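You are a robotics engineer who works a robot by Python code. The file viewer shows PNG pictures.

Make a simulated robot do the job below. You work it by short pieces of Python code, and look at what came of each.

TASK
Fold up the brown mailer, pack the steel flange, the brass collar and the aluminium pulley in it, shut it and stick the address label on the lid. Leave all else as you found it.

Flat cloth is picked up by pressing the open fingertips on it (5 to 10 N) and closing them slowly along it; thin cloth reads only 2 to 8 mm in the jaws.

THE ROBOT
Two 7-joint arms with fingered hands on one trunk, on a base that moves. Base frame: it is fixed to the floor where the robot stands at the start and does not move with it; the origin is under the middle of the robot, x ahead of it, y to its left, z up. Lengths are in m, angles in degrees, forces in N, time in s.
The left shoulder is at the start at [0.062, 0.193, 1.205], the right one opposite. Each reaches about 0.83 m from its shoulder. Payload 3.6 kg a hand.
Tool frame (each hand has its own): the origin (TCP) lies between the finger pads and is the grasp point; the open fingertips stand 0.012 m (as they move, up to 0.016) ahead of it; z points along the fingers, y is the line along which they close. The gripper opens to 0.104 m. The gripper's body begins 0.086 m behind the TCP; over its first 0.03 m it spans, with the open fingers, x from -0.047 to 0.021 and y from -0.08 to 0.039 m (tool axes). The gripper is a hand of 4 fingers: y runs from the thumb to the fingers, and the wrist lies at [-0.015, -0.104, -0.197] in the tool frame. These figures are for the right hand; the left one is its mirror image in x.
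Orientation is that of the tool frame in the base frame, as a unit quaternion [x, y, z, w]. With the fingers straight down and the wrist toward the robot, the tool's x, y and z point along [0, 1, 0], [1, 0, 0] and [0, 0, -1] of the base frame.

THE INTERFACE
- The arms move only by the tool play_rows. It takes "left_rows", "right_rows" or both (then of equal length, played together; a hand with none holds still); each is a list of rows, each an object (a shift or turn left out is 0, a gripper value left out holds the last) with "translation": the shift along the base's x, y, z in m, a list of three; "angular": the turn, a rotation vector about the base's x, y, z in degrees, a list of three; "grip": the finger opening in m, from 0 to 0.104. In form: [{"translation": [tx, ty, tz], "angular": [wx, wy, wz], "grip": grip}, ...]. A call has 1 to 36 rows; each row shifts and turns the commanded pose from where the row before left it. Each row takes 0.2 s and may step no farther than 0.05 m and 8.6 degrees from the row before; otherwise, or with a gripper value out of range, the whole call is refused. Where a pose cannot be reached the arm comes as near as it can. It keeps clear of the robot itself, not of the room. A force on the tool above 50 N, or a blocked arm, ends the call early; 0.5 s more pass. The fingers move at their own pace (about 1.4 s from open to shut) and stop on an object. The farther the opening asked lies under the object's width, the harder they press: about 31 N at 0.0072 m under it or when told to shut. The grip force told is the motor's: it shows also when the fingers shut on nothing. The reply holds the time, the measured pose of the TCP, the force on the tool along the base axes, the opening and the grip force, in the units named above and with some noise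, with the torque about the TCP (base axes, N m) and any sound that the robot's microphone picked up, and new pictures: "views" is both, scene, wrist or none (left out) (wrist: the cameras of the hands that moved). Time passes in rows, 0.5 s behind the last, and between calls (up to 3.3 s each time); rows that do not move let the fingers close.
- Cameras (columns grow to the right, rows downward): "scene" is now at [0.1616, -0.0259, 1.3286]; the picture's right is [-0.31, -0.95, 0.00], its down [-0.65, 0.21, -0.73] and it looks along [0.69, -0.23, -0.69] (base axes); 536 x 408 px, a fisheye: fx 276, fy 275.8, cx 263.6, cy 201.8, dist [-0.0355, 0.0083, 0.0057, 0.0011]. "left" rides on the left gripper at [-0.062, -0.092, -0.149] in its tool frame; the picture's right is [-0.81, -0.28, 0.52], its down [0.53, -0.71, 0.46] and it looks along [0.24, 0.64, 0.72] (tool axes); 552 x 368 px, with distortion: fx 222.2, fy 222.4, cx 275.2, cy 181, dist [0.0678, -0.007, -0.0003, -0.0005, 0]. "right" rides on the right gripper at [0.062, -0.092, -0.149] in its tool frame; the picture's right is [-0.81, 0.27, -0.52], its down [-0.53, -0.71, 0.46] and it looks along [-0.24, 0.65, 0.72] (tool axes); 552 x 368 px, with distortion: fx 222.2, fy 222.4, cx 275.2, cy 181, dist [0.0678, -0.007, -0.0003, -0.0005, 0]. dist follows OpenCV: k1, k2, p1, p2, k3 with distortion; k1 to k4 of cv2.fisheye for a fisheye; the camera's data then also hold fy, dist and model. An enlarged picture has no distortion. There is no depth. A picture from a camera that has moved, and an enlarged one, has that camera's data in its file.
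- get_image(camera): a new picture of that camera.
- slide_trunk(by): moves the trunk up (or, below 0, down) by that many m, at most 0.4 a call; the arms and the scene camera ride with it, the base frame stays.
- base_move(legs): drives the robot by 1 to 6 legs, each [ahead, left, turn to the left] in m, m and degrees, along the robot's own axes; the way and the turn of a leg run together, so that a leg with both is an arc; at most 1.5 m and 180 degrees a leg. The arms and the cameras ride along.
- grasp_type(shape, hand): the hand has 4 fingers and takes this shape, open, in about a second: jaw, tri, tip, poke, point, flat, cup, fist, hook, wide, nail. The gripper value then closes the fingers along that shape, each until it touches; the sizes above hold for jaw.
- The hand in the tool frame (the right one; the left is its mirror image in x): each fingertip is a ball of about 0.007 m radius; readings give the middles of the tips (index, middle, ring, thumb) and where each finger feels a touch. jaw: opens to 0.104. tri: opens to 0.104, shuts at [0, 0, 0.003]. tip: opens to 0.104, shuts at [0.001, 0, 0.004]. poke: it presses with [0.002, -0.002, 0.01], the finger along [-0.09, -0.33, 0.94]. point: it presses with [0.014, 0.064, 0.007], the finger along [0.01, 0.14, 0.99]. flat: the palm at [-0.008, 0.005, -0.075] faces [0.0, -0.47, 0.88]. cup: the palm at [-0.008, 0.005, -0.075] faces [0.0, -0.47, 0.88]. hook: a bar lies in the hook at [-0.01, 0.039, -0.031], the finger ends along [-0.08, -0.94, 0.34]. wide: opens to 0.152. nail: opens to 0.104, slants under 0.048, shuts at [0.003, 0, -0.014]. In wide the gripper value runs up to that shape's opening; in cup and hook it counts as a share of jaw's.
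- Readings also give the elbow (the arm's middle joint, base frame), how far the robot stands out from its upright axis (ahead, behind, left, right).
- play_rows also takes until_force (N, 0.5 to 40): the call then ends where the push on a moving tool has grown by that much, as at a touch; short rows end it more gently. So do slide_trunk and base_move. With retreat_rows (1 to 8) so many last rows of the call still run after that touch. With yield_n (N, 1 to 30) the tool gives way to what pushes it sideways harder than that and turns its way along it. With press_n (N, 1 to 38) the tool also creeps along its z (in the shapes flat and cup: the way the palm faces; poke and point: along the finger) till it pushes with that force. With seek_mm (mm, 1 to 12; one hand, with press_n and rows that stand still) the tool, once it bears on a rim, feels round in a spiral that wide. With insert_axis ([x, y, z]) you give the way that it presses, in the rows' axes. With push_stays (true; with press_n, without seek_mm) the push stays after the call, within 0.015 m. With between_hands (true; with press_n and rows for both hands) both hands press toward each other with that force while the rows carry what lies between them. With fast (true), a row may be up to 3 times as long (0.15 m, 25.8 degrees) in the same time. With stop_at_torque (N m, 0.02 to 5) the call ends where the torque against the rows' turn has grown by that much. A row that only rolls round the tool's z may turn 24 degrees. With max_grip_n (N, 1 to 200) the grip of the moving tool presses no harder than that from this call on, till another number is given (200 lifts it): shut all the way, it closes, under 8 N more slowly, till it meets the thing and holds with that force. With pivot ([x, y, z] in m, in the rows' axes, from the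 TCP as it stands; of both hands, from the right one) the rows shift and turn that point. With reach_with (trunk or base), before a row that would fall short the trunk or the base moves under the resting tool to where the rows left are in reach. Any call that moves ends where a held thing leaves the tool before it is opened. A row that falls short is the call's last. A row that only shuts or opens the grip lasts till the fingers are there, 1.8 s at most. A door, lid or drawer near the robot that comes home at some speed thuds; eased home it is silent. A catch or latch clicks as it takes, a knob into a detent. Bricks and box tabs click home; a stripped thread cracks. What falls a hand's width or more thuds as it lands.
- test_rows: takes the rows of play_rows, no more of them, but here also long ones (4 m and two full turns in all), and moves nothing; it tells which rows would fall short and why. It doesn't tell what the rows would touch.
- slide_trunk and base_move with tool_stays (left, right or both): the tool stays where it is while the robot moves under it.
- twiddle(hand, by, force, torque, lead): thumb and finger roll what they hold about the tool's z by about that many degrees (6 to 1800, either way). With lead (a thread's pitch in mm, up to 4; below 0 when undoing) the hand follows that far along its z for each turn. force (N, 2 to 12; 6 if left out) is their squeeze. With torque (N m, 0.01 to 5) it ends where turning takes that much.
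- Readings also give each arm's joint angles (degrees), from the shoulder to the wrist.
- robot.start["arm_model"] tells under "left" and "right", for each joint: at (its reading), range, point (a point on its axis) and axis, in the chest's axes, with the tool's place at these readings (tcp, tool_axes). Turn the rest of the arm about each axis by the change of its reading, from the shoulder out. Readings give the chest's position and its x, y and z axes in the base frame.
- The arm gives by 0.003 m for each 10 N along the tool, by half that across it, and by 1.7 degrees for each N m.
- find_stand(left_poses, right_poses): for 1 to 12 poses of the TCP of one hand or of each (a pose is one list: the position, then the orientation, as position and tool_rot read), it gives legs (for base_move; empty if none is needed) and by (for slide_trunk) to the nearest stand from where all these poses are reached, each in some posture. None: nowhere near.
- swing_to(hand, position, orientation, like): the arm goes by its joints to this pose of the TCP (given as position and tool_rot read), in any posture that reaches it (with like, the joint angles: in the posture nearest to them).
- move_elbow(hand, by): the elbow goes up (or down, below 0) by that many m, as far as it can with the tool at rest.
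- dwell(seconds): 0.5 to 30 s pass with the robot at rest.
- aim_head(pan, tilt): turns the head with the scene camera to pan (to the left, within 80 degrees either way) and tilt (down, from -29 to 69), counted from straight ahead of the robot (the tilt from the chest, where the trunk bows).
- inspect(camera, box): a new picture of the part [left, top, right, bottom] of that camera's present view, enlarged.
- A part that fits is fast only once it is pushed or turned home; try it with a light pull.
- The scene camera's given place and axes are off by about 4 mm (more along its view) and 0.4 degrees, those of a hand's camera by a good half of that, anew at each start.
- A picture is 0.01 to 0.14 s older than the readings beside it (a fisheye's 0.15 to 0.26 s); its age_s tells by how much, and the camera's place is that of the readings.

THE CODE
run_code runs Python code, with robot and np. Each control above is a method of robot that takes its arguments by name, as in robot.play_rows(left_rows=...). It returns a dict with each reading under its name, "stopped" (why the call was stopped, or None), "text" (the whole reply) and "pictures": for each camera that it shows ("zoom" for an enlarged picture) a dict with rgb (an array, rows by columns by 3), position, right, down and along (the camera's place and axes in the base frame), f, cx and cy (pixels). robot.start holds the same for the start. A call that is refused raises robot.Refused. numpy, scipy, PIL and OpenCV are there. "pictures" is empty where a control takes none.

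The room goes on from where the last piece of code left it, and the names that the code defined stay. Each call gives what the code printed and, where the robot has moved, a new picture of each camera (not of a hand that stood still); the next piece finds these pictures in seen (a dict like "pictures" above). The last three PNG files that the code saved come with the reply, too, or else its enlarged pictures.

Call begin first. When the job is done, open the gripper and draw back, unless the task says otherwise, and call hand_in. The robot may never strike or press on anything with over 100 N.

Request:
begin()

```text
The code runs in /workdir/runs/start0.
t: 0.0
left_position: [0.5732, 0.0681, 1.0065]
left_tool_rot: [0.707, 0.707, 0.0, -0.001]
left_contact_force: [0.2, 0.3, -0.3]
left_torque: [-0.01, 0.0, 0.02]
left_grip_width: 0.104
left_grip_force: 0.0
left_shape: jaw
left_fingertips: [[-0.0057, 0.0584, 0.0034], [0.0112, 0.0596, 0.0044], [0.0277, 0.0597, 0.0003], [0.0, -0.0589, 0.0023]]
left_joint angles: [72.1, 9.6, -30.1, 102.6, 14.0, -106.3, 32.7]
left_elbow: [0.3052, 0.2309, 1.0129]
right_position: [0.3492, -0.3362, 0.9655]
right_tool_rot: [0.707, 0.707, 0.0, 0.0]
right_contact_force: [0.7, 0.1, 0.9]
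right_torque: [0.02, 0.0, 0.03]
right_grip_width: 0.1038
right_grip_force: 0.1
right_shape: jaw
right_fingertips: [[0.0063, 0.0576, 0.0023], [-0.0113, 0.0593, 0.0034], [-0.0276, 0.059, -0.0004], [0.0006, -0.0596, 0.0021]]
right_joint angles: [-12.4, 59.8, 40.5, 143.3, 55.8, -76.3, 30.7]
right_elbow: [-0.0064, -0.4705, 1.0784]
trunk travel left (down, up): [-0.436, 0.1]
robot x, y, heading: [0.0006, 0.0021, 0.1]
stands out: [0.649, 0.26, 0.294, 0.548]
chest position: [0.0439, -0.0009, 1.2137]
chest axes: [[0.9074, 0.0, -0.4202], [0.0, 1.0, 0.0], [0.4202, 0.0, 0.9074]]
head pan, tilt: [-18.1, 43.4]
at 0 s; pictures: scene, right, left
```

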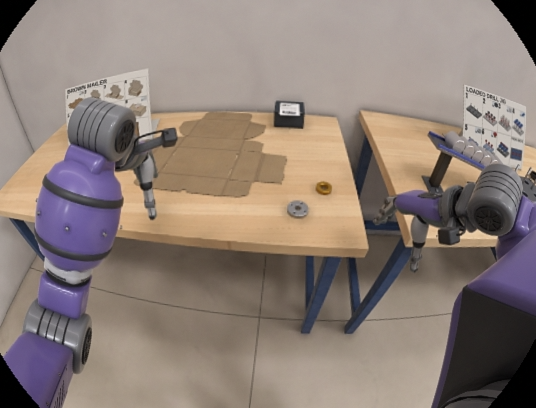

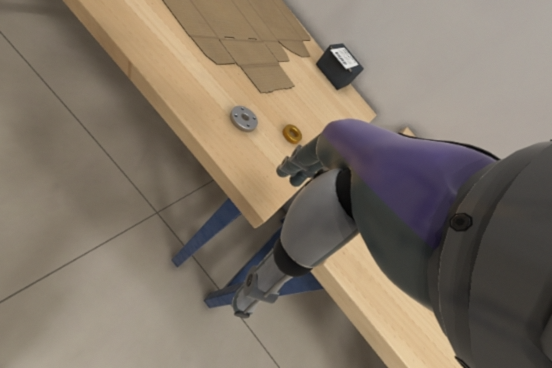

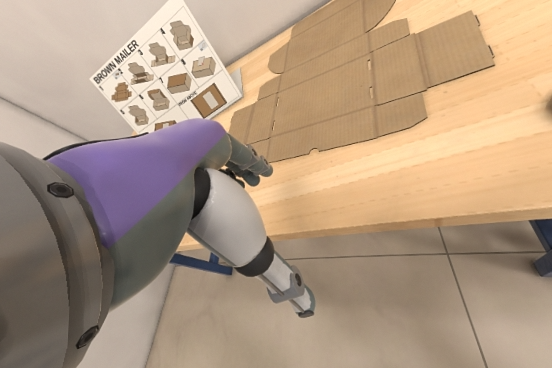

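```python
import numpy as np
from PIL import Image
print(robot.start.keys())
print(robot.start['arm_model'])
r=robot.inspect(camera='left', box=[80,0,250,140])
Image.fromarray(r['pictures']['zoom']['rgb']).save('a.png')
print(r['text'])
r=robot.inspect(camera='scene', box=[130,90,350,240])
Image.fromarray(r['pictures']['zoom']['rgb']).save('b.png')
print(r['text'])
```

```text
dict_keys(['stopped', 'text', 't', 'left_position', 'left_tool_rot', 'left_contact_force', 'left_torque', 'left_grip_width', 'left_grip_force', 'left_shape', 'left_fingertips', 'left_joint angles', 'left_elbow', 'right_position', 'right_tool_rot', 'right_contact_force', 'right_torque', 'right_grip_width', 'right_grip_force', 'right_shape', 'right_fingertips', 'right_joint angles', 'right_elbow', 'trunk travel left (down, up)', 'robot x, y, heading', 'stands out', 'chest position', 'chest axes', 'head pan, tilt', 'pictures', 'arm_model'])
{'left': {'at': [72.14, 9.63, -30.1, 102.56, 13.99, -106.35, 32.74], 'range': [[-66.0, 170.0], [-23.0, 147.0], [-147.0, 147.0], [2.0, 144.0], [-164.0, 164.0], [-115.0, 115.0], [-172.0, 172.0]], 'point': [[0.02, 0.1246, 0.0], [0.02, 0.1926, 0.0], [0.1078, 0.2083, -0.0283], [0.3229, 0.2304, -0.0711], [0.364, 0.1842, 0.0032], [0.39, 0.0825, 0.1686], [0.4385, 0.0825, 0.1426]], 'axis': [[0.0, -1.0, 0.0], [0.3066, 0.0, 0.9518], [-0.9384, -0.1672, 0.3023], [-0.016, -0.853, -0.5217], [-0.1328, 0.5189, -0.8445], [-0.2552, -0.8412, -0.4768], [-0.8816, 0.0, 0.4719]], 'slides': [False, False, False, False, False, False, False], 'tcp': [0.5676, 0.0675, 0.0335], 'tool_axes': [[0.0, 1.0, 0.0], [0.9075, 0.0, 0.4201], [0.4201, 0.0, -0.9075]]}, 'right': {'at': [-12.41, 59.79, 40.53, 143.27, 55.75, -76.27, 30.68], 'range': [[-66.0, 170.0], [-23.0, 147.0], [-147.0, 147.0], [2.0, 144.0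], [-164.0, 164.0], [-115.0, 115.0], [-172.0, 172.0]], 'point': [[0.02, -0.1246, 0.0], [0.02, -0.1926, 0.0], [0.0099, -0.2735, -0.046], [0.0114, -0.4718, -0.1421], [0.0853, -0.4487, -0.0841], [0.2033, -0.3513, 0.0381], [0.2518, -0.3514, 0.0122]], 'axis': [[0.0, -1.0, 0.0], [-0.9766, 0.0, 0.2149], [-0.1081, -0.8642, -0.4914], [-0.4935, -0.3824, 0.7812], [0.6028, 0.4971, 0.6241], [0.2406, -0.859, 0.4518], [0.8821, -0.0007, -0.4711]], 'slides': [False, False, False, False, False, False, False], 'tcp': [0.3811, -0.3366, -0.0969], 'tool_axes': [[-0.0002, 1.0, -0.002], [0.9071, 0.001, 0.4209], [0.4209, -0.0017, -0.9071]]}}
2.76 times; it has an f, cx and cy of its own
2.12 times; it has an f, cx and cy of its own
at 0 s; pictures: a.png, b.png
```

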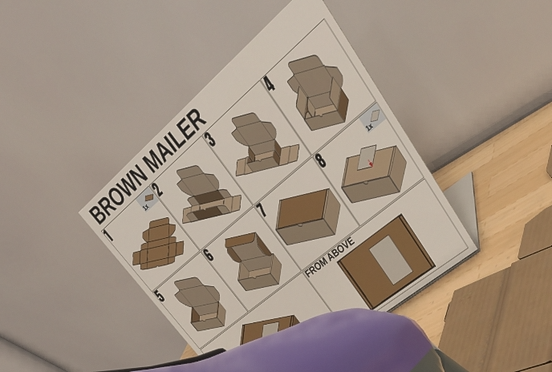

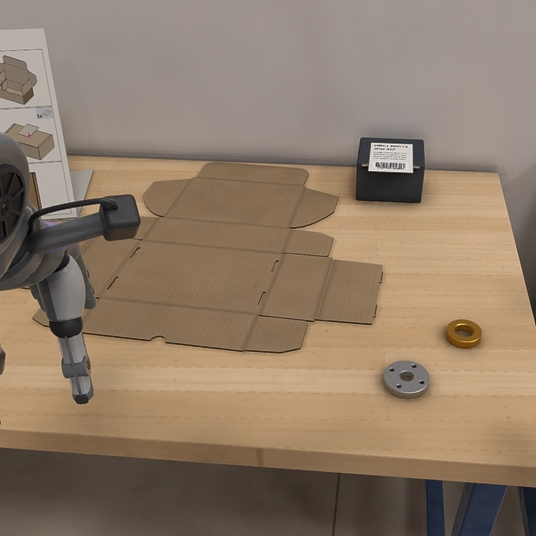

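```python
import cv2
from scipy.spatial.transform import Rotation as R
S={}
def upd(r):
    for k,v in r.items():
        if k not in('pictures','text'): S[k]=v
    return r
upd(robot.start)
def save(p,name='a.png',scale=1):
    im=Image.fromarray(p['rgb'])
    if scale!=1: im=im.resize((int(im.width*scale),int(im.height*scale)),Image.LANCZOS)
    im.save(name)
def ray(p,u,v):
    d=p.get('dist'); fy=p.get('fy',p['f'])
    K=np.array([[p['f'],0,p['cx']],[0,fy,p['cy']],[0,0,1.]])
    pt=np.array([[[u,v]]],float)
    if d is None: x,y=(u-p['cx'])/p['f'],(v-p['cy'])/fy
    elif 'fish' in str(p.get('model')): x,y=cv2.fisheye.undistortPoints(pt,K,np.array(d,float))[0,0]
    else: x,y=cv2.undistortPoints(pt,K,np.array(d,float))[0,0]
    w=np.array(p['right'])*x+np.array(p['down'])*y+np.array(p['along'])
    return w/np.linalg.norm(w)
def onz(p,u,v,z):
    w=ray(p,u,v); o=np.array(p['position']); return o+w*(z-o[2])/w[2]
def proj(p,P):
    P=np.atleast_2d(np.array(P,float))-np.array(p['position'])
    c=np.stack([P@np.array(p['right']),P@np.array(p['down']),P@np.array(p['along'])],1)
    d=p.get('dist'); fy=p.get('fy',p['f'])
    K=np.array([[p['f'],0,p['cx']],[0,fy,p['cy']],[0,0,1.]])
    if d is None: return np.stack([c[:,0]/c[:,2]*p['f']+p['cx'],c[:,1]/c[:,2]*fy+p['cy']],1)
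    if 'fish' in str(p.get('model')): return cv2.fisheye.projectPoints(c[None],np.zeros(3),np.zeros(3),K,np.array(d,float))[0].reshape(-1,2)
    return cv2.projectPoints(c,np.zeros(3),np.zeros(3),K,np.array(d,float))[0].reshape(-1,2)
def tri(obs):
    A=np.zeros((3,3));b=np.zeros(3)
    for p,u,v in obs:
        w=ray(p,u,v);M=np.eye(3)-np.outer(w,w);A+=M;b+=M@np.array(p['position'])
    X=np.linalg.solve(A,b)
    return X,[float(np.linalg.norm(np.cross(X-np.array(p['position']),ray(p,u,v)))) for p,u,v in obs]
for k,p in robot.start['pictures'].items(): print(k,{a:b for a,b in p.items() if a!='rgb'})
st=robot.start['pictures']
print(tri([(st['scene'],297,208),(st['right'],243,117)]))
print(tri([(st['scene'],324,187),(st['right'],292,133)]))
print(tri([(st['scene'],368,249),(st['right'],255,229)]))
r=upd(robot.play_rows(left_rows=[{'translation':[-0.02,0.035,0.015]}]*8))
print(r['text'])
r=upd(robot.aim_head(pan=0,tilt=40))
```

```text
scene {'position': array([ 0.1616, -0.0259,  1.3286]), 'right': array([-0.3112, -0.9504,  0.    ]), 'down': array([-0.6533,  0.2139, -0.7262]), 'along': array([ 0.6902, -0.226 , -0.6875]), 'f': 276.0, 'cx': 263.6, 'cy': 201.8, 'fy': 275.8, 'dist': array([-0.0355,  0.0083,  0.0057,  0.0011]), 'model': 'fisheye', 'age_s': 0.245}
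right {'position': array([ 0.257 , -0.2756,  1.1128]), 'right': array([ 0.2748, -0.8093,  0.5191]), 'down': array([-0.7117, -0.5342, -0.4561]), 'along': array([ 0.6464, -0.2441, -0.7228]), 'f': 222.2, 'cx': 275.2, 'cy': 181.0, 'fy': 222.4, 'dist': array([ 0.0678, -0.007 , -0.0003, -0.0005,  0.    ]), 'model': 'radial', 'age_s': 0.023}
left {'position': array([0.481 , 0.0053, 1.1544]), 'right': array([-0.2732, -0.8108, -0.5177]), 'down': array([-0.7129,  0.532 , -0.4568]), 'along': array([ 0.6458,  0.2443, -0.7233]), 'f': 222.2, 'cx': 275.2, 'cy': 181.0, 'fy': 222.4, 'dist': array([ 0.0678, -0.007 , -0.0003, -0.0005,  0.    ]), 'model': 'radial', 'age_s': 0.053}
(array([ 0.61629133, -0.26595738,  0.82144885]), [0.0037284873993506003, 0.0037284873993502204])
(array([ 0.66869268, -0.37256256,  0.82330601]), [0.004109860299234235, 0.004109860299234326])
(array([ 0.42129298, -0.37045628,  0.82912009]), [0.009833008465582665, 0.009833008465582554])
t: 2.1
left_position: [0.4155, 0.346, 1.1264]
left_tool_rot: [0.708, 0.707, 0.0, 0.0]
left_contact_force: [0.0, 0.7, 0.6]
left_torque: [0.0, 0.0, 0.05]
left_grip_width: 0.104
left_grip_force: 0.0
left_shape: jaw
left_fingertips: [[-0.0057, 0.0584, 0.0034], [0.0112, 0.0596, 0.0044], [0.0277, 0.0597, 0.0003], [0.0, -0.0589, 0.0023]]
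left_joint angles: [49.9, 76.2, 8.9, 126.5, 77.2, -95.1, 33.4]
left_elbow: [0.1191, 0.4981, 1.1525]
right_position: [0.3491, -0.3363, 0.9654]
right_tool_rot: [0.708, 0.707, 0.001, 0.0]
right_contact_force: [-0.7, 0.1, 0.2]
right_torque: [-0.03, -0.03, 0.02]
right_grip_width: 0.1038
right_grip_force: 0.1
right_shape: jaw
right_fingertips: [[0.0063, 0.0576, 0.0023], [-0.0113, 0.0593, 0.0034], [-0.0276, 0.059, -0.0004], [0.0006, -0.0596, 0.0021]]
right_joint angles: [-12.4, 59.8, 40.6, 143.3, 55.8, -76.3, 30.7]
right_elbow: [-0.0064, -0.4705, 1.0784]
left joints allow a turn about the tool's z of: [190.0, -40.0]
trunk travel left (down, up): [-0.436, 0.1]
robot x, y, heading: [0.0006, 0.0021, 0.1]
stands out: [0.49, 0.26, 0.57, 0.548]
chest position: [0.044, -0.001, 1.2135]
chest axes: [[0.9073, -0.0001, -0.4205], [0.0002, 1.0, 0.0001], [0.4205, -0.0001, 0.9073]]
head pan, tilt: [-18.1, 43.4]
at 3 s; pictures: scene, left
```

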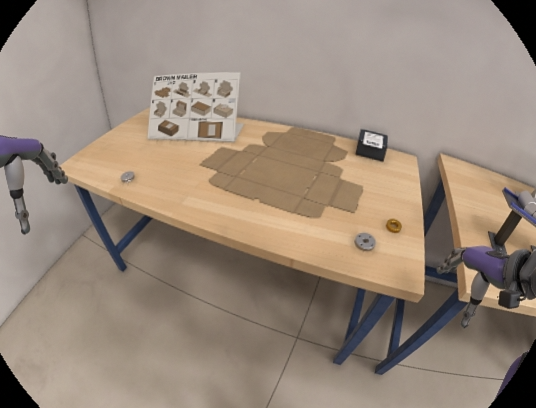

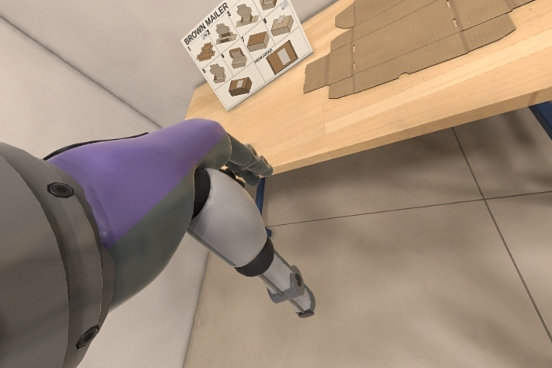

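```python
def zoom(cam,box,name,scale=1):
    r=robot.inspect(camera=cam,box=box); p=r['pictures']['zoom']; save(p,name,scale); return p
z1=zoom('scene',[140,65,250,148],'a.png',2)
z2=zoom('scene',[190,110,380,230],'b.png',2)
sc=seen['scene']
for n,(u,v) in dict(fl=(64,166),fr=(423,293),br=(417,156),bl=(145,111),pul=(127,176),flange=(365,241),collar=(394,225)).items(): print(n,onz(sc,u,v,0.815))
```

```text
fl [1.04511055 0.91301969 0.815     ]
fr [ 0.44779278 -0.38101371  0.815     ]
br [ 1.09632978 -0.66744346  0.815     ]
bl [1.62362279 0.6966543  0.815     ]
pul [0.93709613 0.5027643  0.815     ]
flange [ 0.62637634 -0.26790129  0.815     ]
collar [ 0.68266166 -0.37744874  0.815     ]
at 3 s; pictures: a.png, b.png
```

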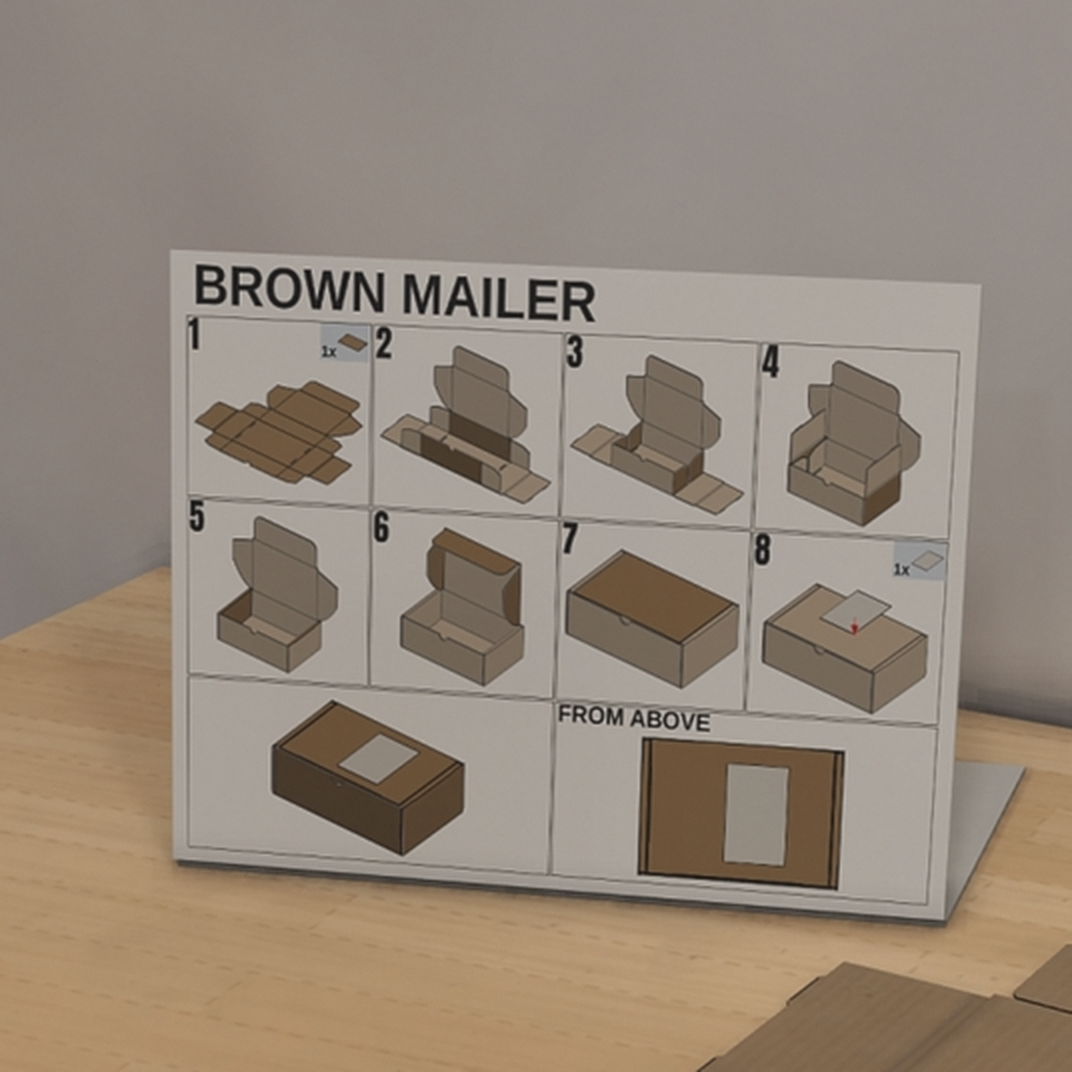

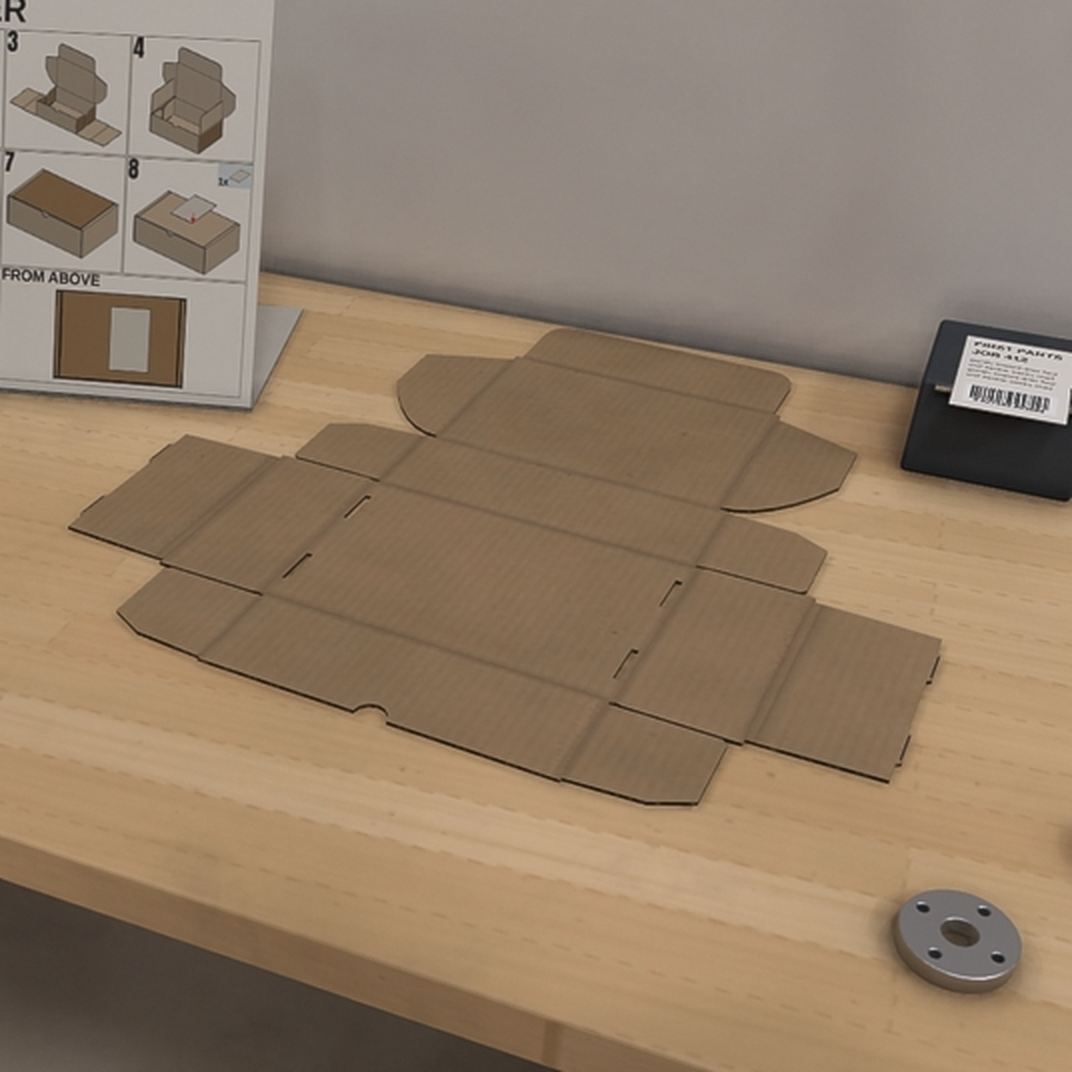

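```python
pts=dict(bFL=(262,594),bFR=(612,703),bBR=(697,567),bBL=(380,481),frontL=(198,659),frontR=(563,779),sideRF=(890,781),sideRB=(941,639),sideLF=(69,528),sideLB=(185,435),lidBL=(437,436),lidBR=(722,509),lidFL=(519,358),lidFR=(779,416))
for n,(u,v) in pts.items(): print(n,onz(z2,u/2,v/2,0.812).round(3))
a=zoom('scene',[148,80,196,120],'a.png',2)
b=zoom('scene',[192,80,240,120],'b.png',2)
c=zoom('scene',[350,122,398,166],'c.png',2)
```

```text
bFL [0.92  0.09  0.812]
bFR [ 0.808 -0.123  0.812]
bBR [ 0.95  -0.196  0.812]
bBL [1.062 0.015 0.812]
frontL [0.851 0.124 0.812]
frontR [ 0.742 -0.089  0.812]
sideRF [ 0.74  -0.268  0.812]
sideRB [ 0.87  -0.334  0.812]
sideLF [0.999 0.229 0.812]
sideLB [1.131 0.164 0.812]
lidBL [ 1.129 -0.027  0.812]
lidBR [ 1.023 -0.225  0.812]
lidFL [ 1.262 -0.098  0.812]
lidFR [ 1.16  -0.293  0.812]
at 3 s; pictures: a.png, b.png, c.png
```

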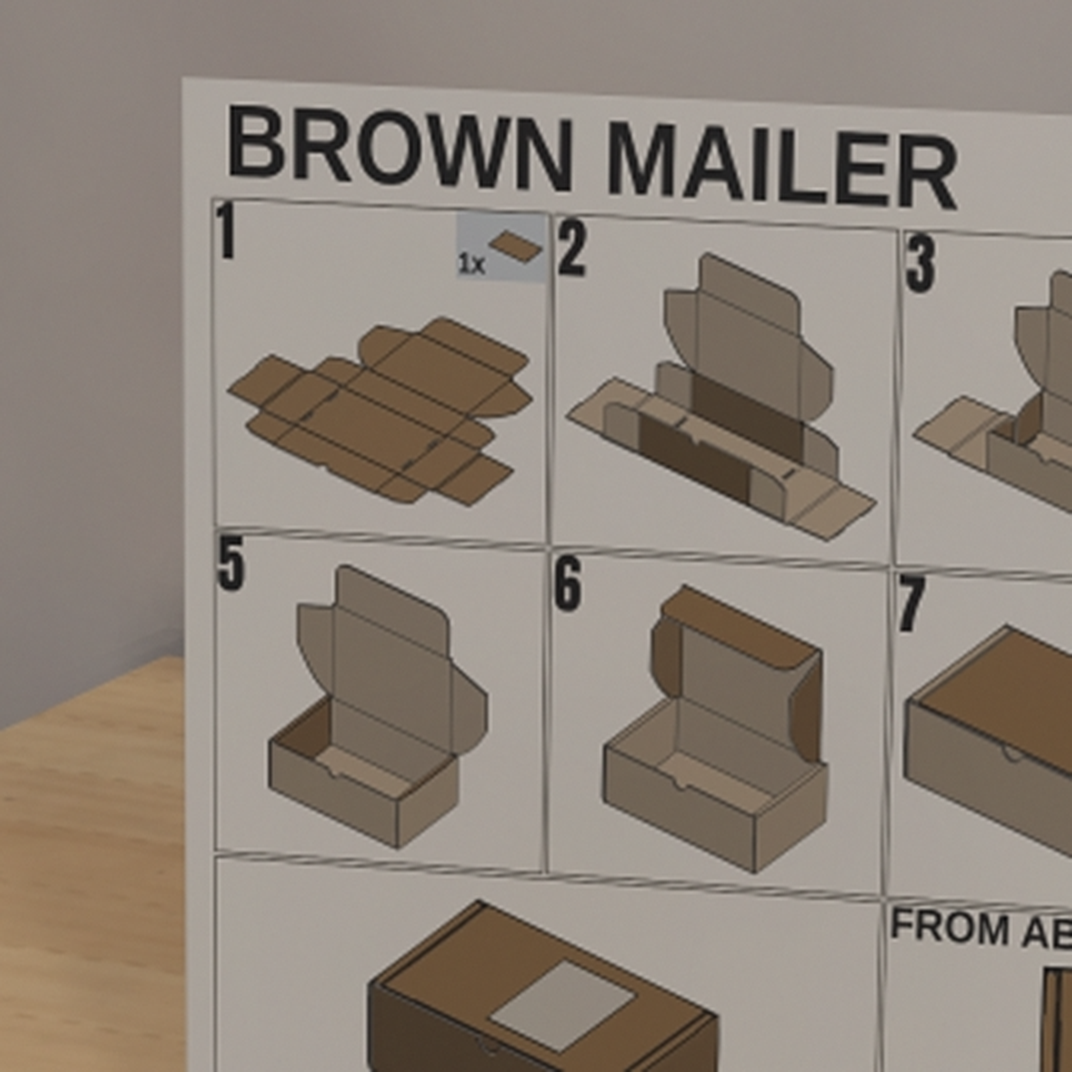

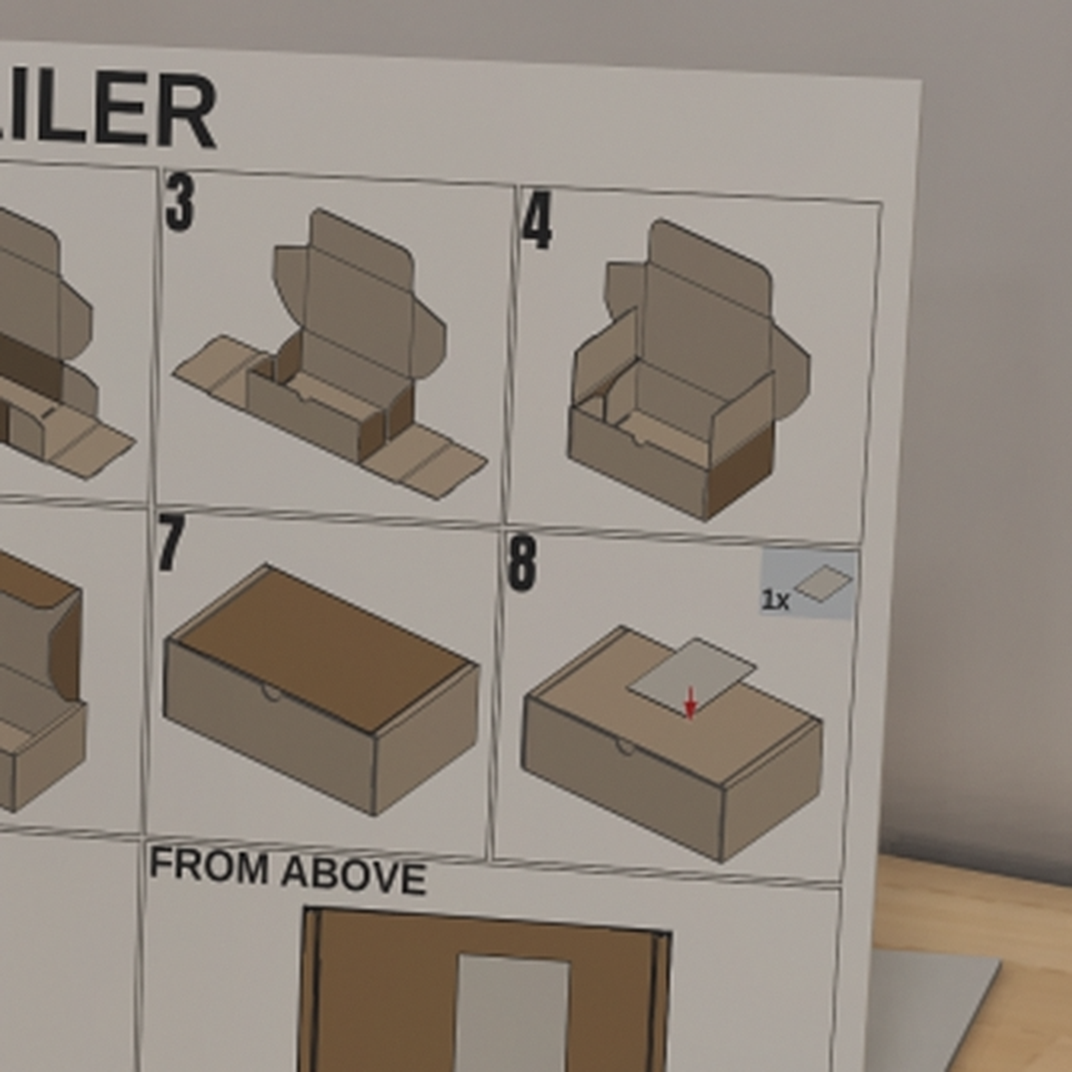

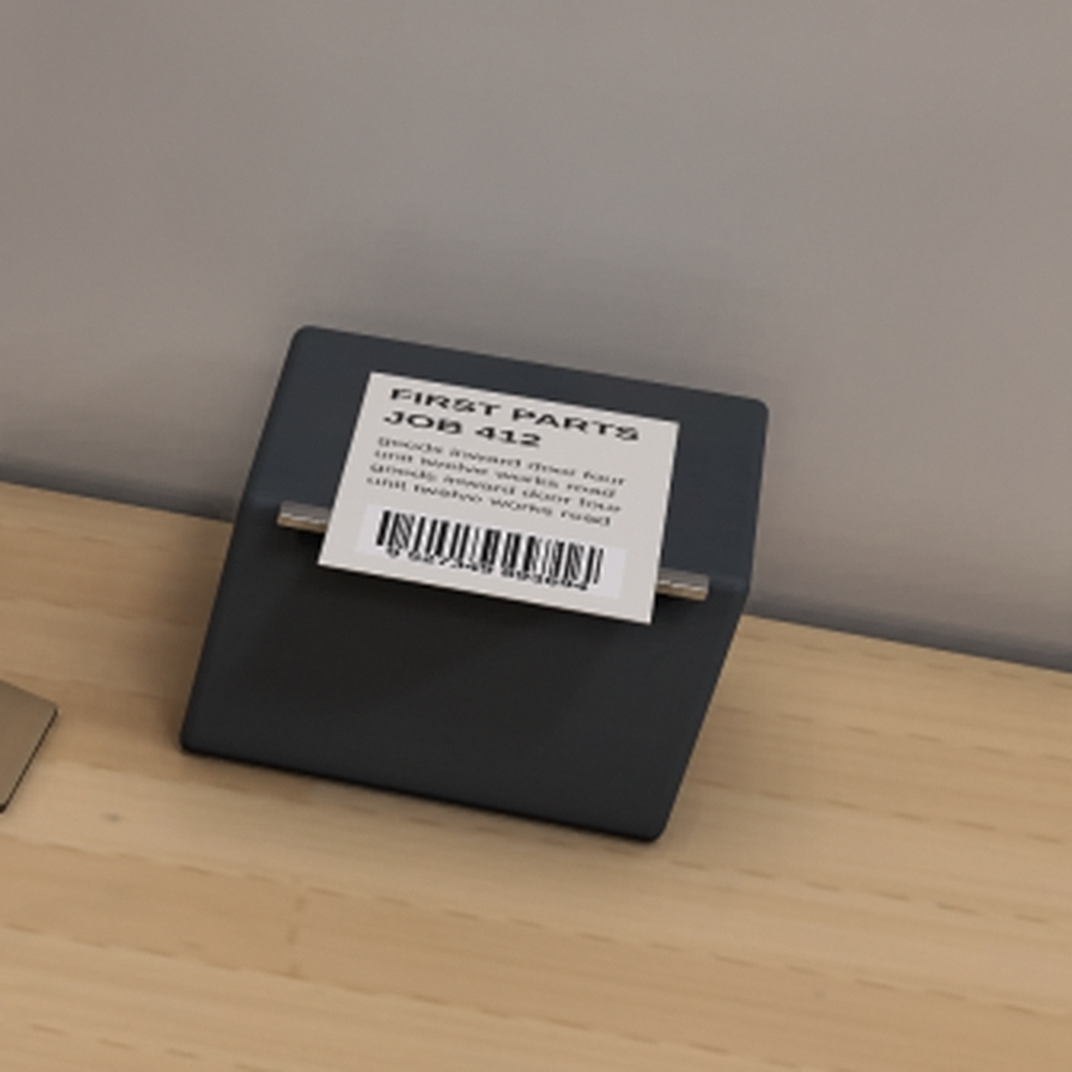

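```python
r=upd(robot.play_rows(right_rows=[{'translation':[0.0,0.0,0.02]}]*8))
th=np.radians(-26.0)
C=np.array([0.935,-0.053]); tgt=C-0.72*np.array([np.cos(th),np.sin(th)])
print(tgt)
r=upd(robot.base_move(legs=[[0,0,-26.0]]))
x,y,h=S['robot x, y, heading']; print(x,y,h)
d=tgt-np.array([x,y]); h=np.radians(h)
leg=[float(d@[np.cos(h),np.sin(h)]),float(d@[-np.sin(h),np.cos(h)]),0]
print(leg)
r=upd(robot.base_move(legs=[leg])); print(r['text'])
r=upd(robot.aim_head(pan=0,tilt=62))
```

```text
[0.28786829 0.26262723]
-0.0004 -0.0007 -25.7
[0.14555768545046585, 0.36228827346666564, 0]
t: 11.2
left_position: [0.8135, 0.3937, 1.1263]
left_tool_rot: [0.848, 0.53, 0.0, -0.001]
left_contact_force: [-0.3, 0.4, 0.3]
left_torque: [0.04, -0.03, -0.02]
left_grip_width: 0.104
left_grip_force: 0.1
left_shape: jaw
left_fingertips: [[-0.0057, 0.0584, 0.0034], [0.0112, 0.0596, 0.0044], [0.0277, 0.0597, 0.0003], [0.0, -0.0589, 0.0023]]
left_joint angles: [49.8, 76.2, 9.0, 126.4, 77.1, -95.3, 33.3]
left_elbow: [0.6105, 0.6572, 1.1537]
right_position: [0.4528, -0.1926, 1.1248]
right_tool_rot: [0.848, 0.531, -0.001, 0.001]
right_contact_force: [0.9, -0.5, 0.2]
right_torque: [0.01, 0.02, 0.0]
right_grip_width: 0.1038
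right_grip_force: 0.1
right_shape: jaw
right_fingertips: [[0.0063, 0.0576, 0.0023], [-0.0113, 0.0593, 0.0034], [-0.0276, 0.059, -0.0004], [0.0006, -0.0596, 0.0021]]
right_joint angles: [2.6, 77.2, 59.1, 138.4, 85.0, -94.3, 37.1]
right_elbow: [0.1187, -0.2147, 1.159]
trunk travel left (down, up): [-0.436, 0.1]
robot x, y, heading: [0.2877, 0.263, -26.0]
stands out: [0.49, 0.26, 0.57, 0.572]
chest position: [0.3269, 0.243, 1.2138]
chest axes: [[0.816, -0.3967, -0.4205], [0.4372, 0.8994, -0.0002], [0.3783, -0.1837, 0.9073]]
head pan, tilt: [-0.1, 39.9]
at 12 s; pictures: scene, right, left
```

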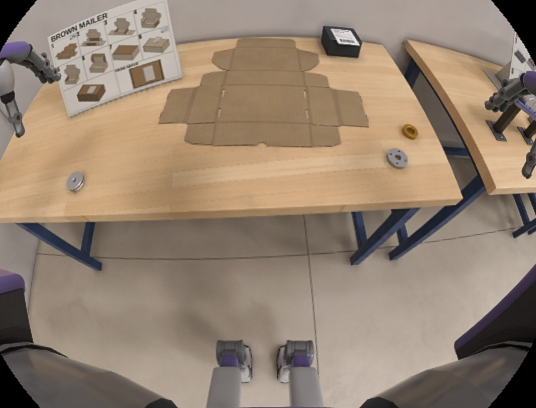

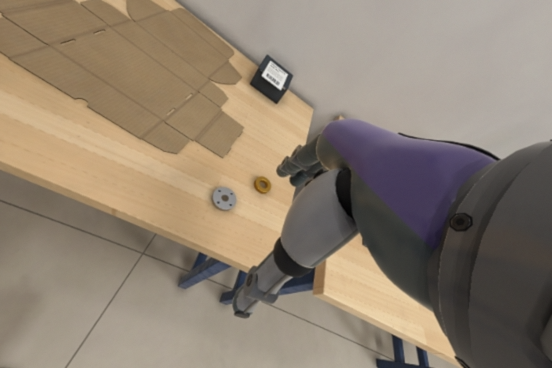

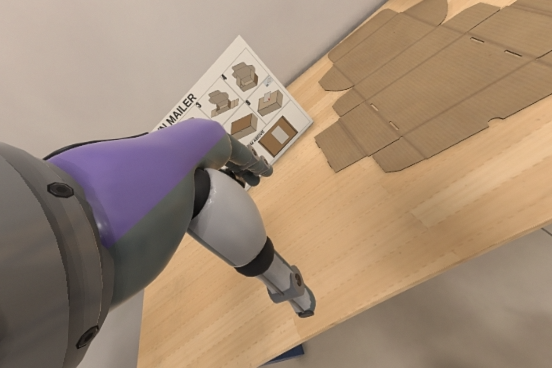

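```python
r=upd(robot.aim_head(pan=0,tilt=42))
pA=zoom('scene',[150,90,380,260],'a.png',2)
r=upd(robot.base_move(legs=[[0.18,0,0]])); print(r['text'])
r=upd(robot.aim_head(pan=0,tilt=50))
pB=zoom('scene',[120,80,410,280],'b.png',2)
```

```text
t: 15.5
left_position: [0.9742, 0.3158, 1.126]
left_tool_rot: [0.848, 0.531, 0.0, -0.001]
left_contact_force: [1.0, 0.6, 0.6]
left_torque: [-0.04, 0.02, 0.03]
left_grip_width: 0.104
left_grip_force: 0.0
left_shape: jaw
left_fingertips: [[-0.0057, 0.0584, 0.0034], [0.0112, 0.0596, 0.0044], [0.0277, 0.0597, 0.0003], [0.0, -0.0589, 0.0023]]
left_joint angles: [49.7, 76.2, 9.1, 126.4, 77.1, -95.3, 33.3]
left_elbow: [0.7715, 0.581, 1.1506]
right_position: [0.618, -0.2722, 1.1248]
right_tool_rot: [0.847, 0.531, -0.001, 0.001]
right_contact_force: [0.6, 0.2, -0.6]
right_torque: [0.03, 0.01, 0.03]
right_grip_width: 0.1038
right_grip_force: 0.0
right_shape: jaw
right_fingertips: [[0.0063, 0.0576, 0.0023], [-0.0113, 0.0593, 0.0034], [-0.0276, 0.059, -0.0004], [0.0006, -0.0596, 0.0021]]
right_joint angles: [2.6, 77.2, 59.1, 138.4, 85.0, -94.3, 37.1]
right_elbow: [0.2835, -0.2927, 1.1539]
trunk travel left (down, up): [-0.436, 0.1]
robot x, y, heading: [0.4501, 0.1811, -25.9]
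stands out: [0.491, 0.26, 0.57, 0.572]
chest position: [0.4899, 0.1652, 1.2135]
chest axes: [[0.8165, -0.395, -0.4211], [0.4354, 0.9002, 0.0], [0.379, -0.1833, 0.907]]
head pan, tilt: [-0.1, 41.9]
at 17 s; pictures: scene, right, left, a.png, b.png
```

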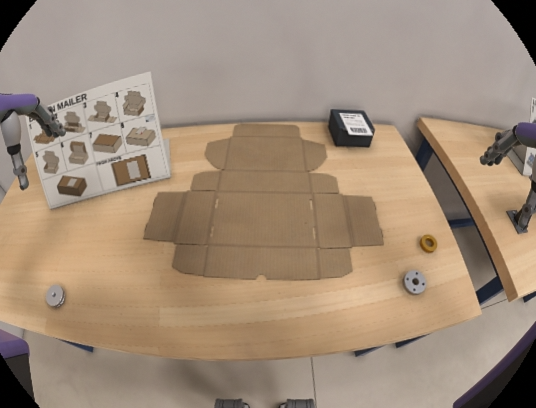

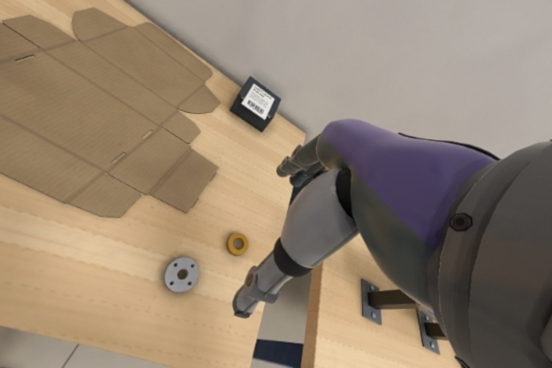

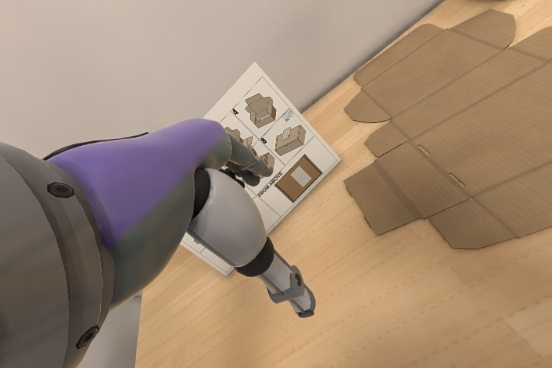

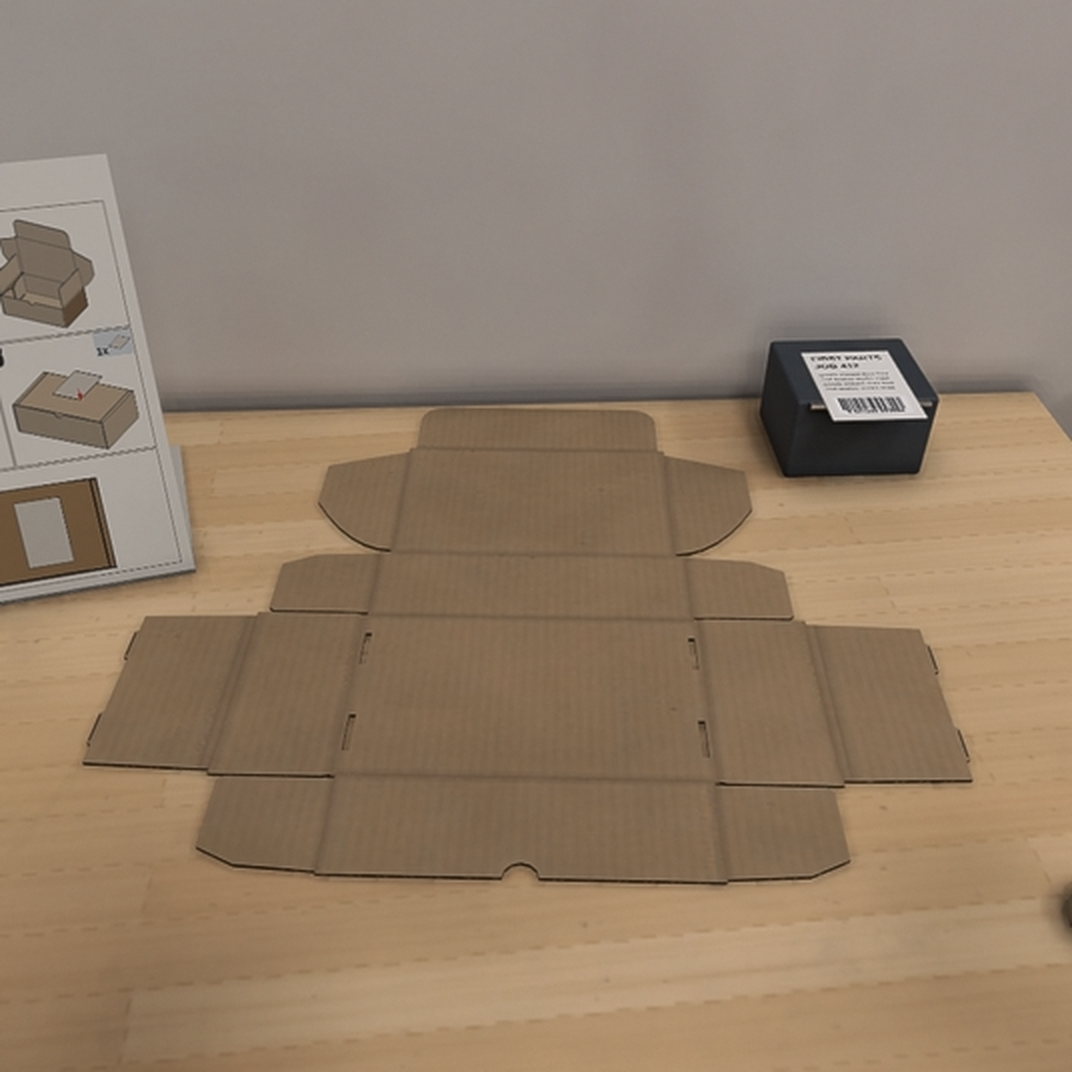

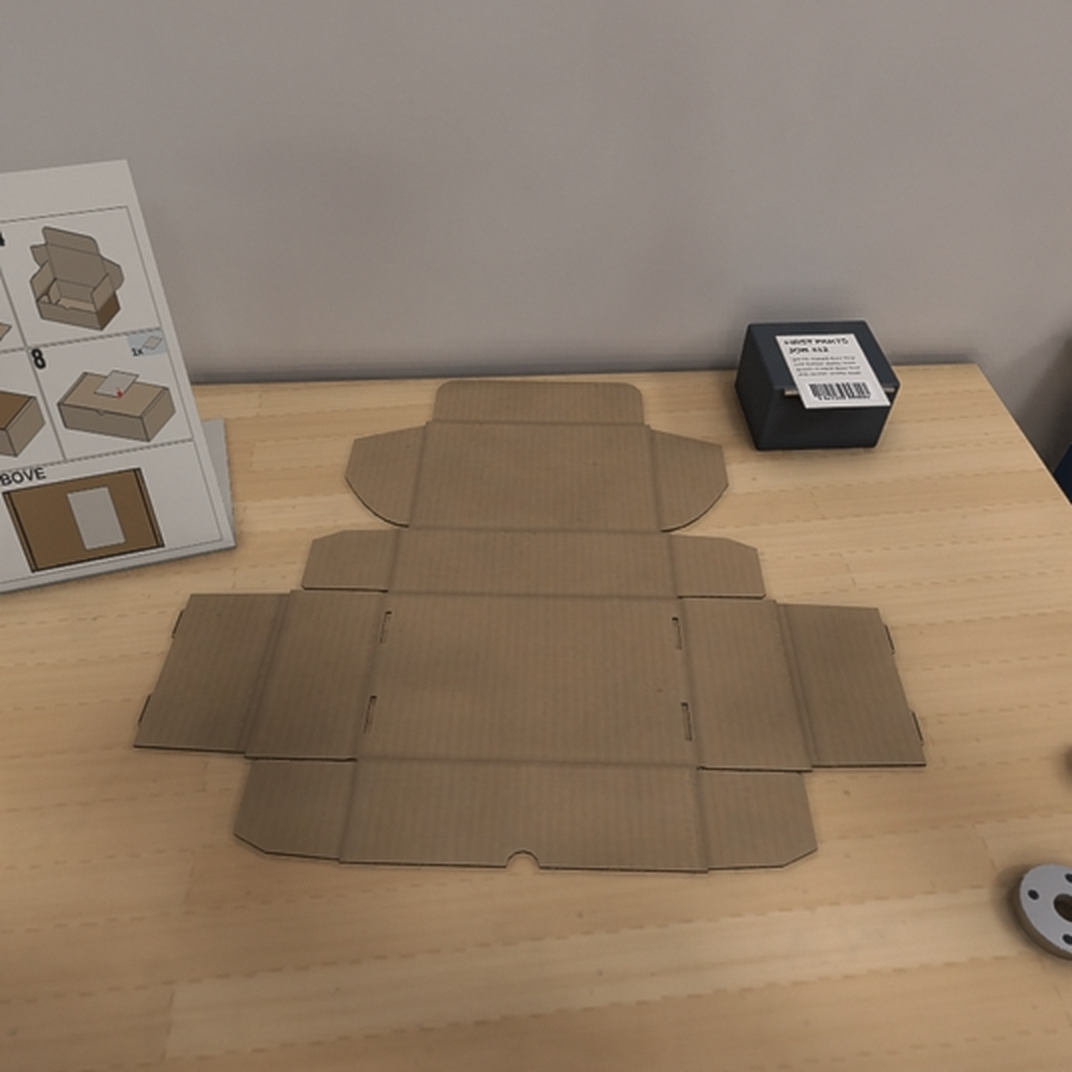

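```python
from scipy.spatial.transform import Slerp
A_={'bFL':((331,776),(357,761),(262,594)),'bFR':((717,783),(698,767),(612,703)),'bBR':((697,619),(679,597),(697,567)),'bBL':((367,613),(388,591),(380,481)),'frL':((314,874),(340,862),(198,659)),'frR':((727,882),(707,871),(563,779)),'sRF':((972,780),(925,765),(890,781)),'sLF':((83,764),(135,745),(69,528))}
for n,(a,b,c) in A_.items():
    X,e=tri([(pA,a[0]/2,a[1]/2),(pB,b[0]/2,b[1]/2),(z2,c[0]/2,c[1]/2)]); print(n,X.round(4),np.round(e,4))
TH=np.radians(-27.0); O=np.array([0.935,-0.053,0.0]); RW=R.from_euler('z',TH).as_matrix()
def toB(p): return RW@np.array(p,float)+O
def toW(p): return RW.T@(np.array(p,float)-O)
RD=np.array([[0,1,0],[1,0,0],[0,0,-1.]]).T
def rot(ax,deg): return R.from_euler(ax,deg,degrees=True).as_matrix()
def meas(h): return toW(S[h+'_position']), RW.T@R.from_quat(S[h+'_tool_rot']).as_matrix()
def force(h): return RW.T@np.array(S[h+'_contact_force'])
CMD={}
def sync(h=None):
    for k in ([h] if h else ['left','right']): CMD[k]=meas(k)
sync()
def tips(h):
    p,Rm=meas(h); return np.array([p+Rm@np.array(t) for t in S[h+'_fingertips']])
np.set_printoptions(precision=4,suppress=True,linewidth=160)
def rep(r=None,hands=('left','right')):
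    if r is not None:
        if r.get('stopped'): print('STOPPED:',r['stopped'])
        known=('t:','left_position','right_position','left_tool_rot','right_tool_rot','left_contact','right_contact','left_torque','right_torque','left_grip','right_grip','left_shape','right_shape','left_fingertips','right_fingertips','left_joint a','right_joint a','left_elbow','right_elbow','trunk travel','robot x','stands out','chest ','head pan','left joints allow','right joints allow')
        for l in r['text'].split('\n'):
            if not l.startswith(known): print('  |',l)
    for h in hands:
        p,Rm=meas(h); e=p-CMD[h][0]; ang=np.degrees(np.linalg.norm(R.from_matrix(Rm@CMD[h][1].T).as_rotvec()))
        print(h,'p',p,'err',(e*1000).round(1),'%.1f°'%ang,'F',force(h).round(1),'w',S[h+'_grip_width'],S[h+'_grip_force'],'q',np.round(S[h+'_joint angles']).astype(int))
def mkrows(start,wps,ns):
    rows=[];p0,R0=start
    for wp,n in zip(wps,ns):
        p1,R1=np.array(wp[0],float),wp[1]
        dv=RW@(p1-p0)/n; dr=RW@R.from_matrix(R1@R0.T).as_rotvec(degrees=True)/n
        for i in range(n):
            row={'translation':dv.tolist(),'angular':dr.tolist()}
            if len(wp)>2 and wp[2] is not None: row['grip']=float(wp[2])
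            rows.append(row)
        p0,R0=p1,R1
    return rows
def nsteps(start,wps,step,astep):
    ns=[];p0,R0=start
    for wp in wps:
        d=np.linalg.norm(np.array(wp[0])-p0);a=np.degrees(np.linalg.norm(R.from_matrix(wp[1]@R0.T).as_rotvec()))
        ns.append(max(1,int(np.ceil(d/step-1e-6)),int(np.ceil(a/astep-1e-6))));p0,R0=np.array(wp[0],float),wp[1]
    return ns
def go(left=None,right=None,step=0.03,astep=7,test=False,quiet=False,hold=0,**kw):
    W={}
    for h,w in (('left',left),('right',right)):
        if w is None: continue
        if isinstance(w,tuple): w=[w]
        W[h]=[(np.array(x[0],float),CMD[h][1] if x[1] is None else x[1])+tuple(x[2:]) for x in w]
    ns=np.max([nsteps(CMD[h],W[h],step,astep) for h in W],axis=0)
    rows={h:mkrows(CMD[h],W[h],ns)+[{'translation':[0,0,0]}]*hold for h in W}
    N=len(next(iter(rows.values())))
    if test:
        rows={h:mkrows(CMD[h],W[h],[1]*len(W[h])) for h in W}
        r=robot.test_rows(**{h+'_rows':rows[h] for h in W}); print(r['text']); return r
    for i in range(0,N,36):
        r=upd(robot.play_rows(**{h+'_rows':rows[h][i:i+36] for h in W},**kw))
        if r['stopped']: break
    for h in W:
        if r['stopped'] or 'press_n' in kw or 'yield_n' in kw: sync(h)
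        else: CMD[h]=W[h][-1][:2]
    if not quiet or r['stopped']: rep(r,list(W))
    for h in W:
        p,Rm=meas(h)
        if np.linalg.norm(p-CMD[h][0])>0.004 and np.linalg.norm(force(h))<2.5: print('resync',h,(p-CMD[h][0])); sync(h)
    return r
def shape(h,s):
    r=upd(robot.grasp_type(shape=s,hand=h)); print(h,s,S[h+'_fingertips'],r['stopped']); return r
def grip(h,w,n=1,**kw):
    r=upd(robot.play_rows(**{h+'_rows':[{'grip':w}]*n},**kw)); return r
def wz(p,u,v,z): return toW(onz(p,u,v,z))
def snap(cam='scene'): return robot.get_image(camera=cam)['pictures'][cam]
def zoomW(cam,P,half,name=None,scale=2):
    p=snap(cam); u,v=proj(p,toB(P))[0]; H,Wd=p['rgb'].shape[:2]
    hw=half; hh=half*(1 if cam=='scene' else 368/552)
    u=min(max(u,hw),Wd-hw); v=min(max(v,hh),H-hh)
    r=robot.inspect(camera=cam,box=[int(u-hw),int(v-hh),int(u+hw),int(v+hh)]); z=r['pictures']['zoom']
    if name: save(z,name,scale)
    return z
rep()
r=go(right=([-0.08,-0.05,1.03],rot('z',70)@RD))
```

```text
bFL [0.9162 0.0903 0.8146] [0.0016 0.0012 0.0007]
bFR [ 0.8101 -0.1228  0.8104] [0.001  0.0014 0.0005]
bBR [ 0.9477 -0.1946  0.8142] [0.0016 0.0016 0.0004]
bBL [1.0569 0.0163 0.8152] [0.0015 0.0014 0.0009]
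frL [0.8507 0.1236 0.8125] [0.0008 0.0006 0.0003]
frR [ 0.7446 -0.0875  0.8089] [0.0005 0.002  0.0016]
sRF [ 0.7431 -0.2681  0.8088] [0.0013 0.0022 0.001 ]
sLF [0.9959 0.2273 0.8142] [0.0007 0.0011 0.0006]
left p [-0.1328  0.3464  1.1263] err [0. 0. 0.] 0.0° F [-0.2  0.1 -0.3] w 0.104 0.1 q [ 50  76   9 126  77 -95  33]
right p [-0.1832 -0.3392  1.1251] err [0. 0. 0.] 0.0° F [-0.  -0.4 -0.5] w 0.1038 0.0 q [  3  77  59 138  85 -94  37]
right p [-0.0814 -0.049   1.03  ] err [-1.4  1.   0. ] 0.2° F [-0.5 -0.   1.2] w 0.1038 0.0 q [-37 137  58 114 111 -35  -9]
at 19 s; pictures: scene, right
```

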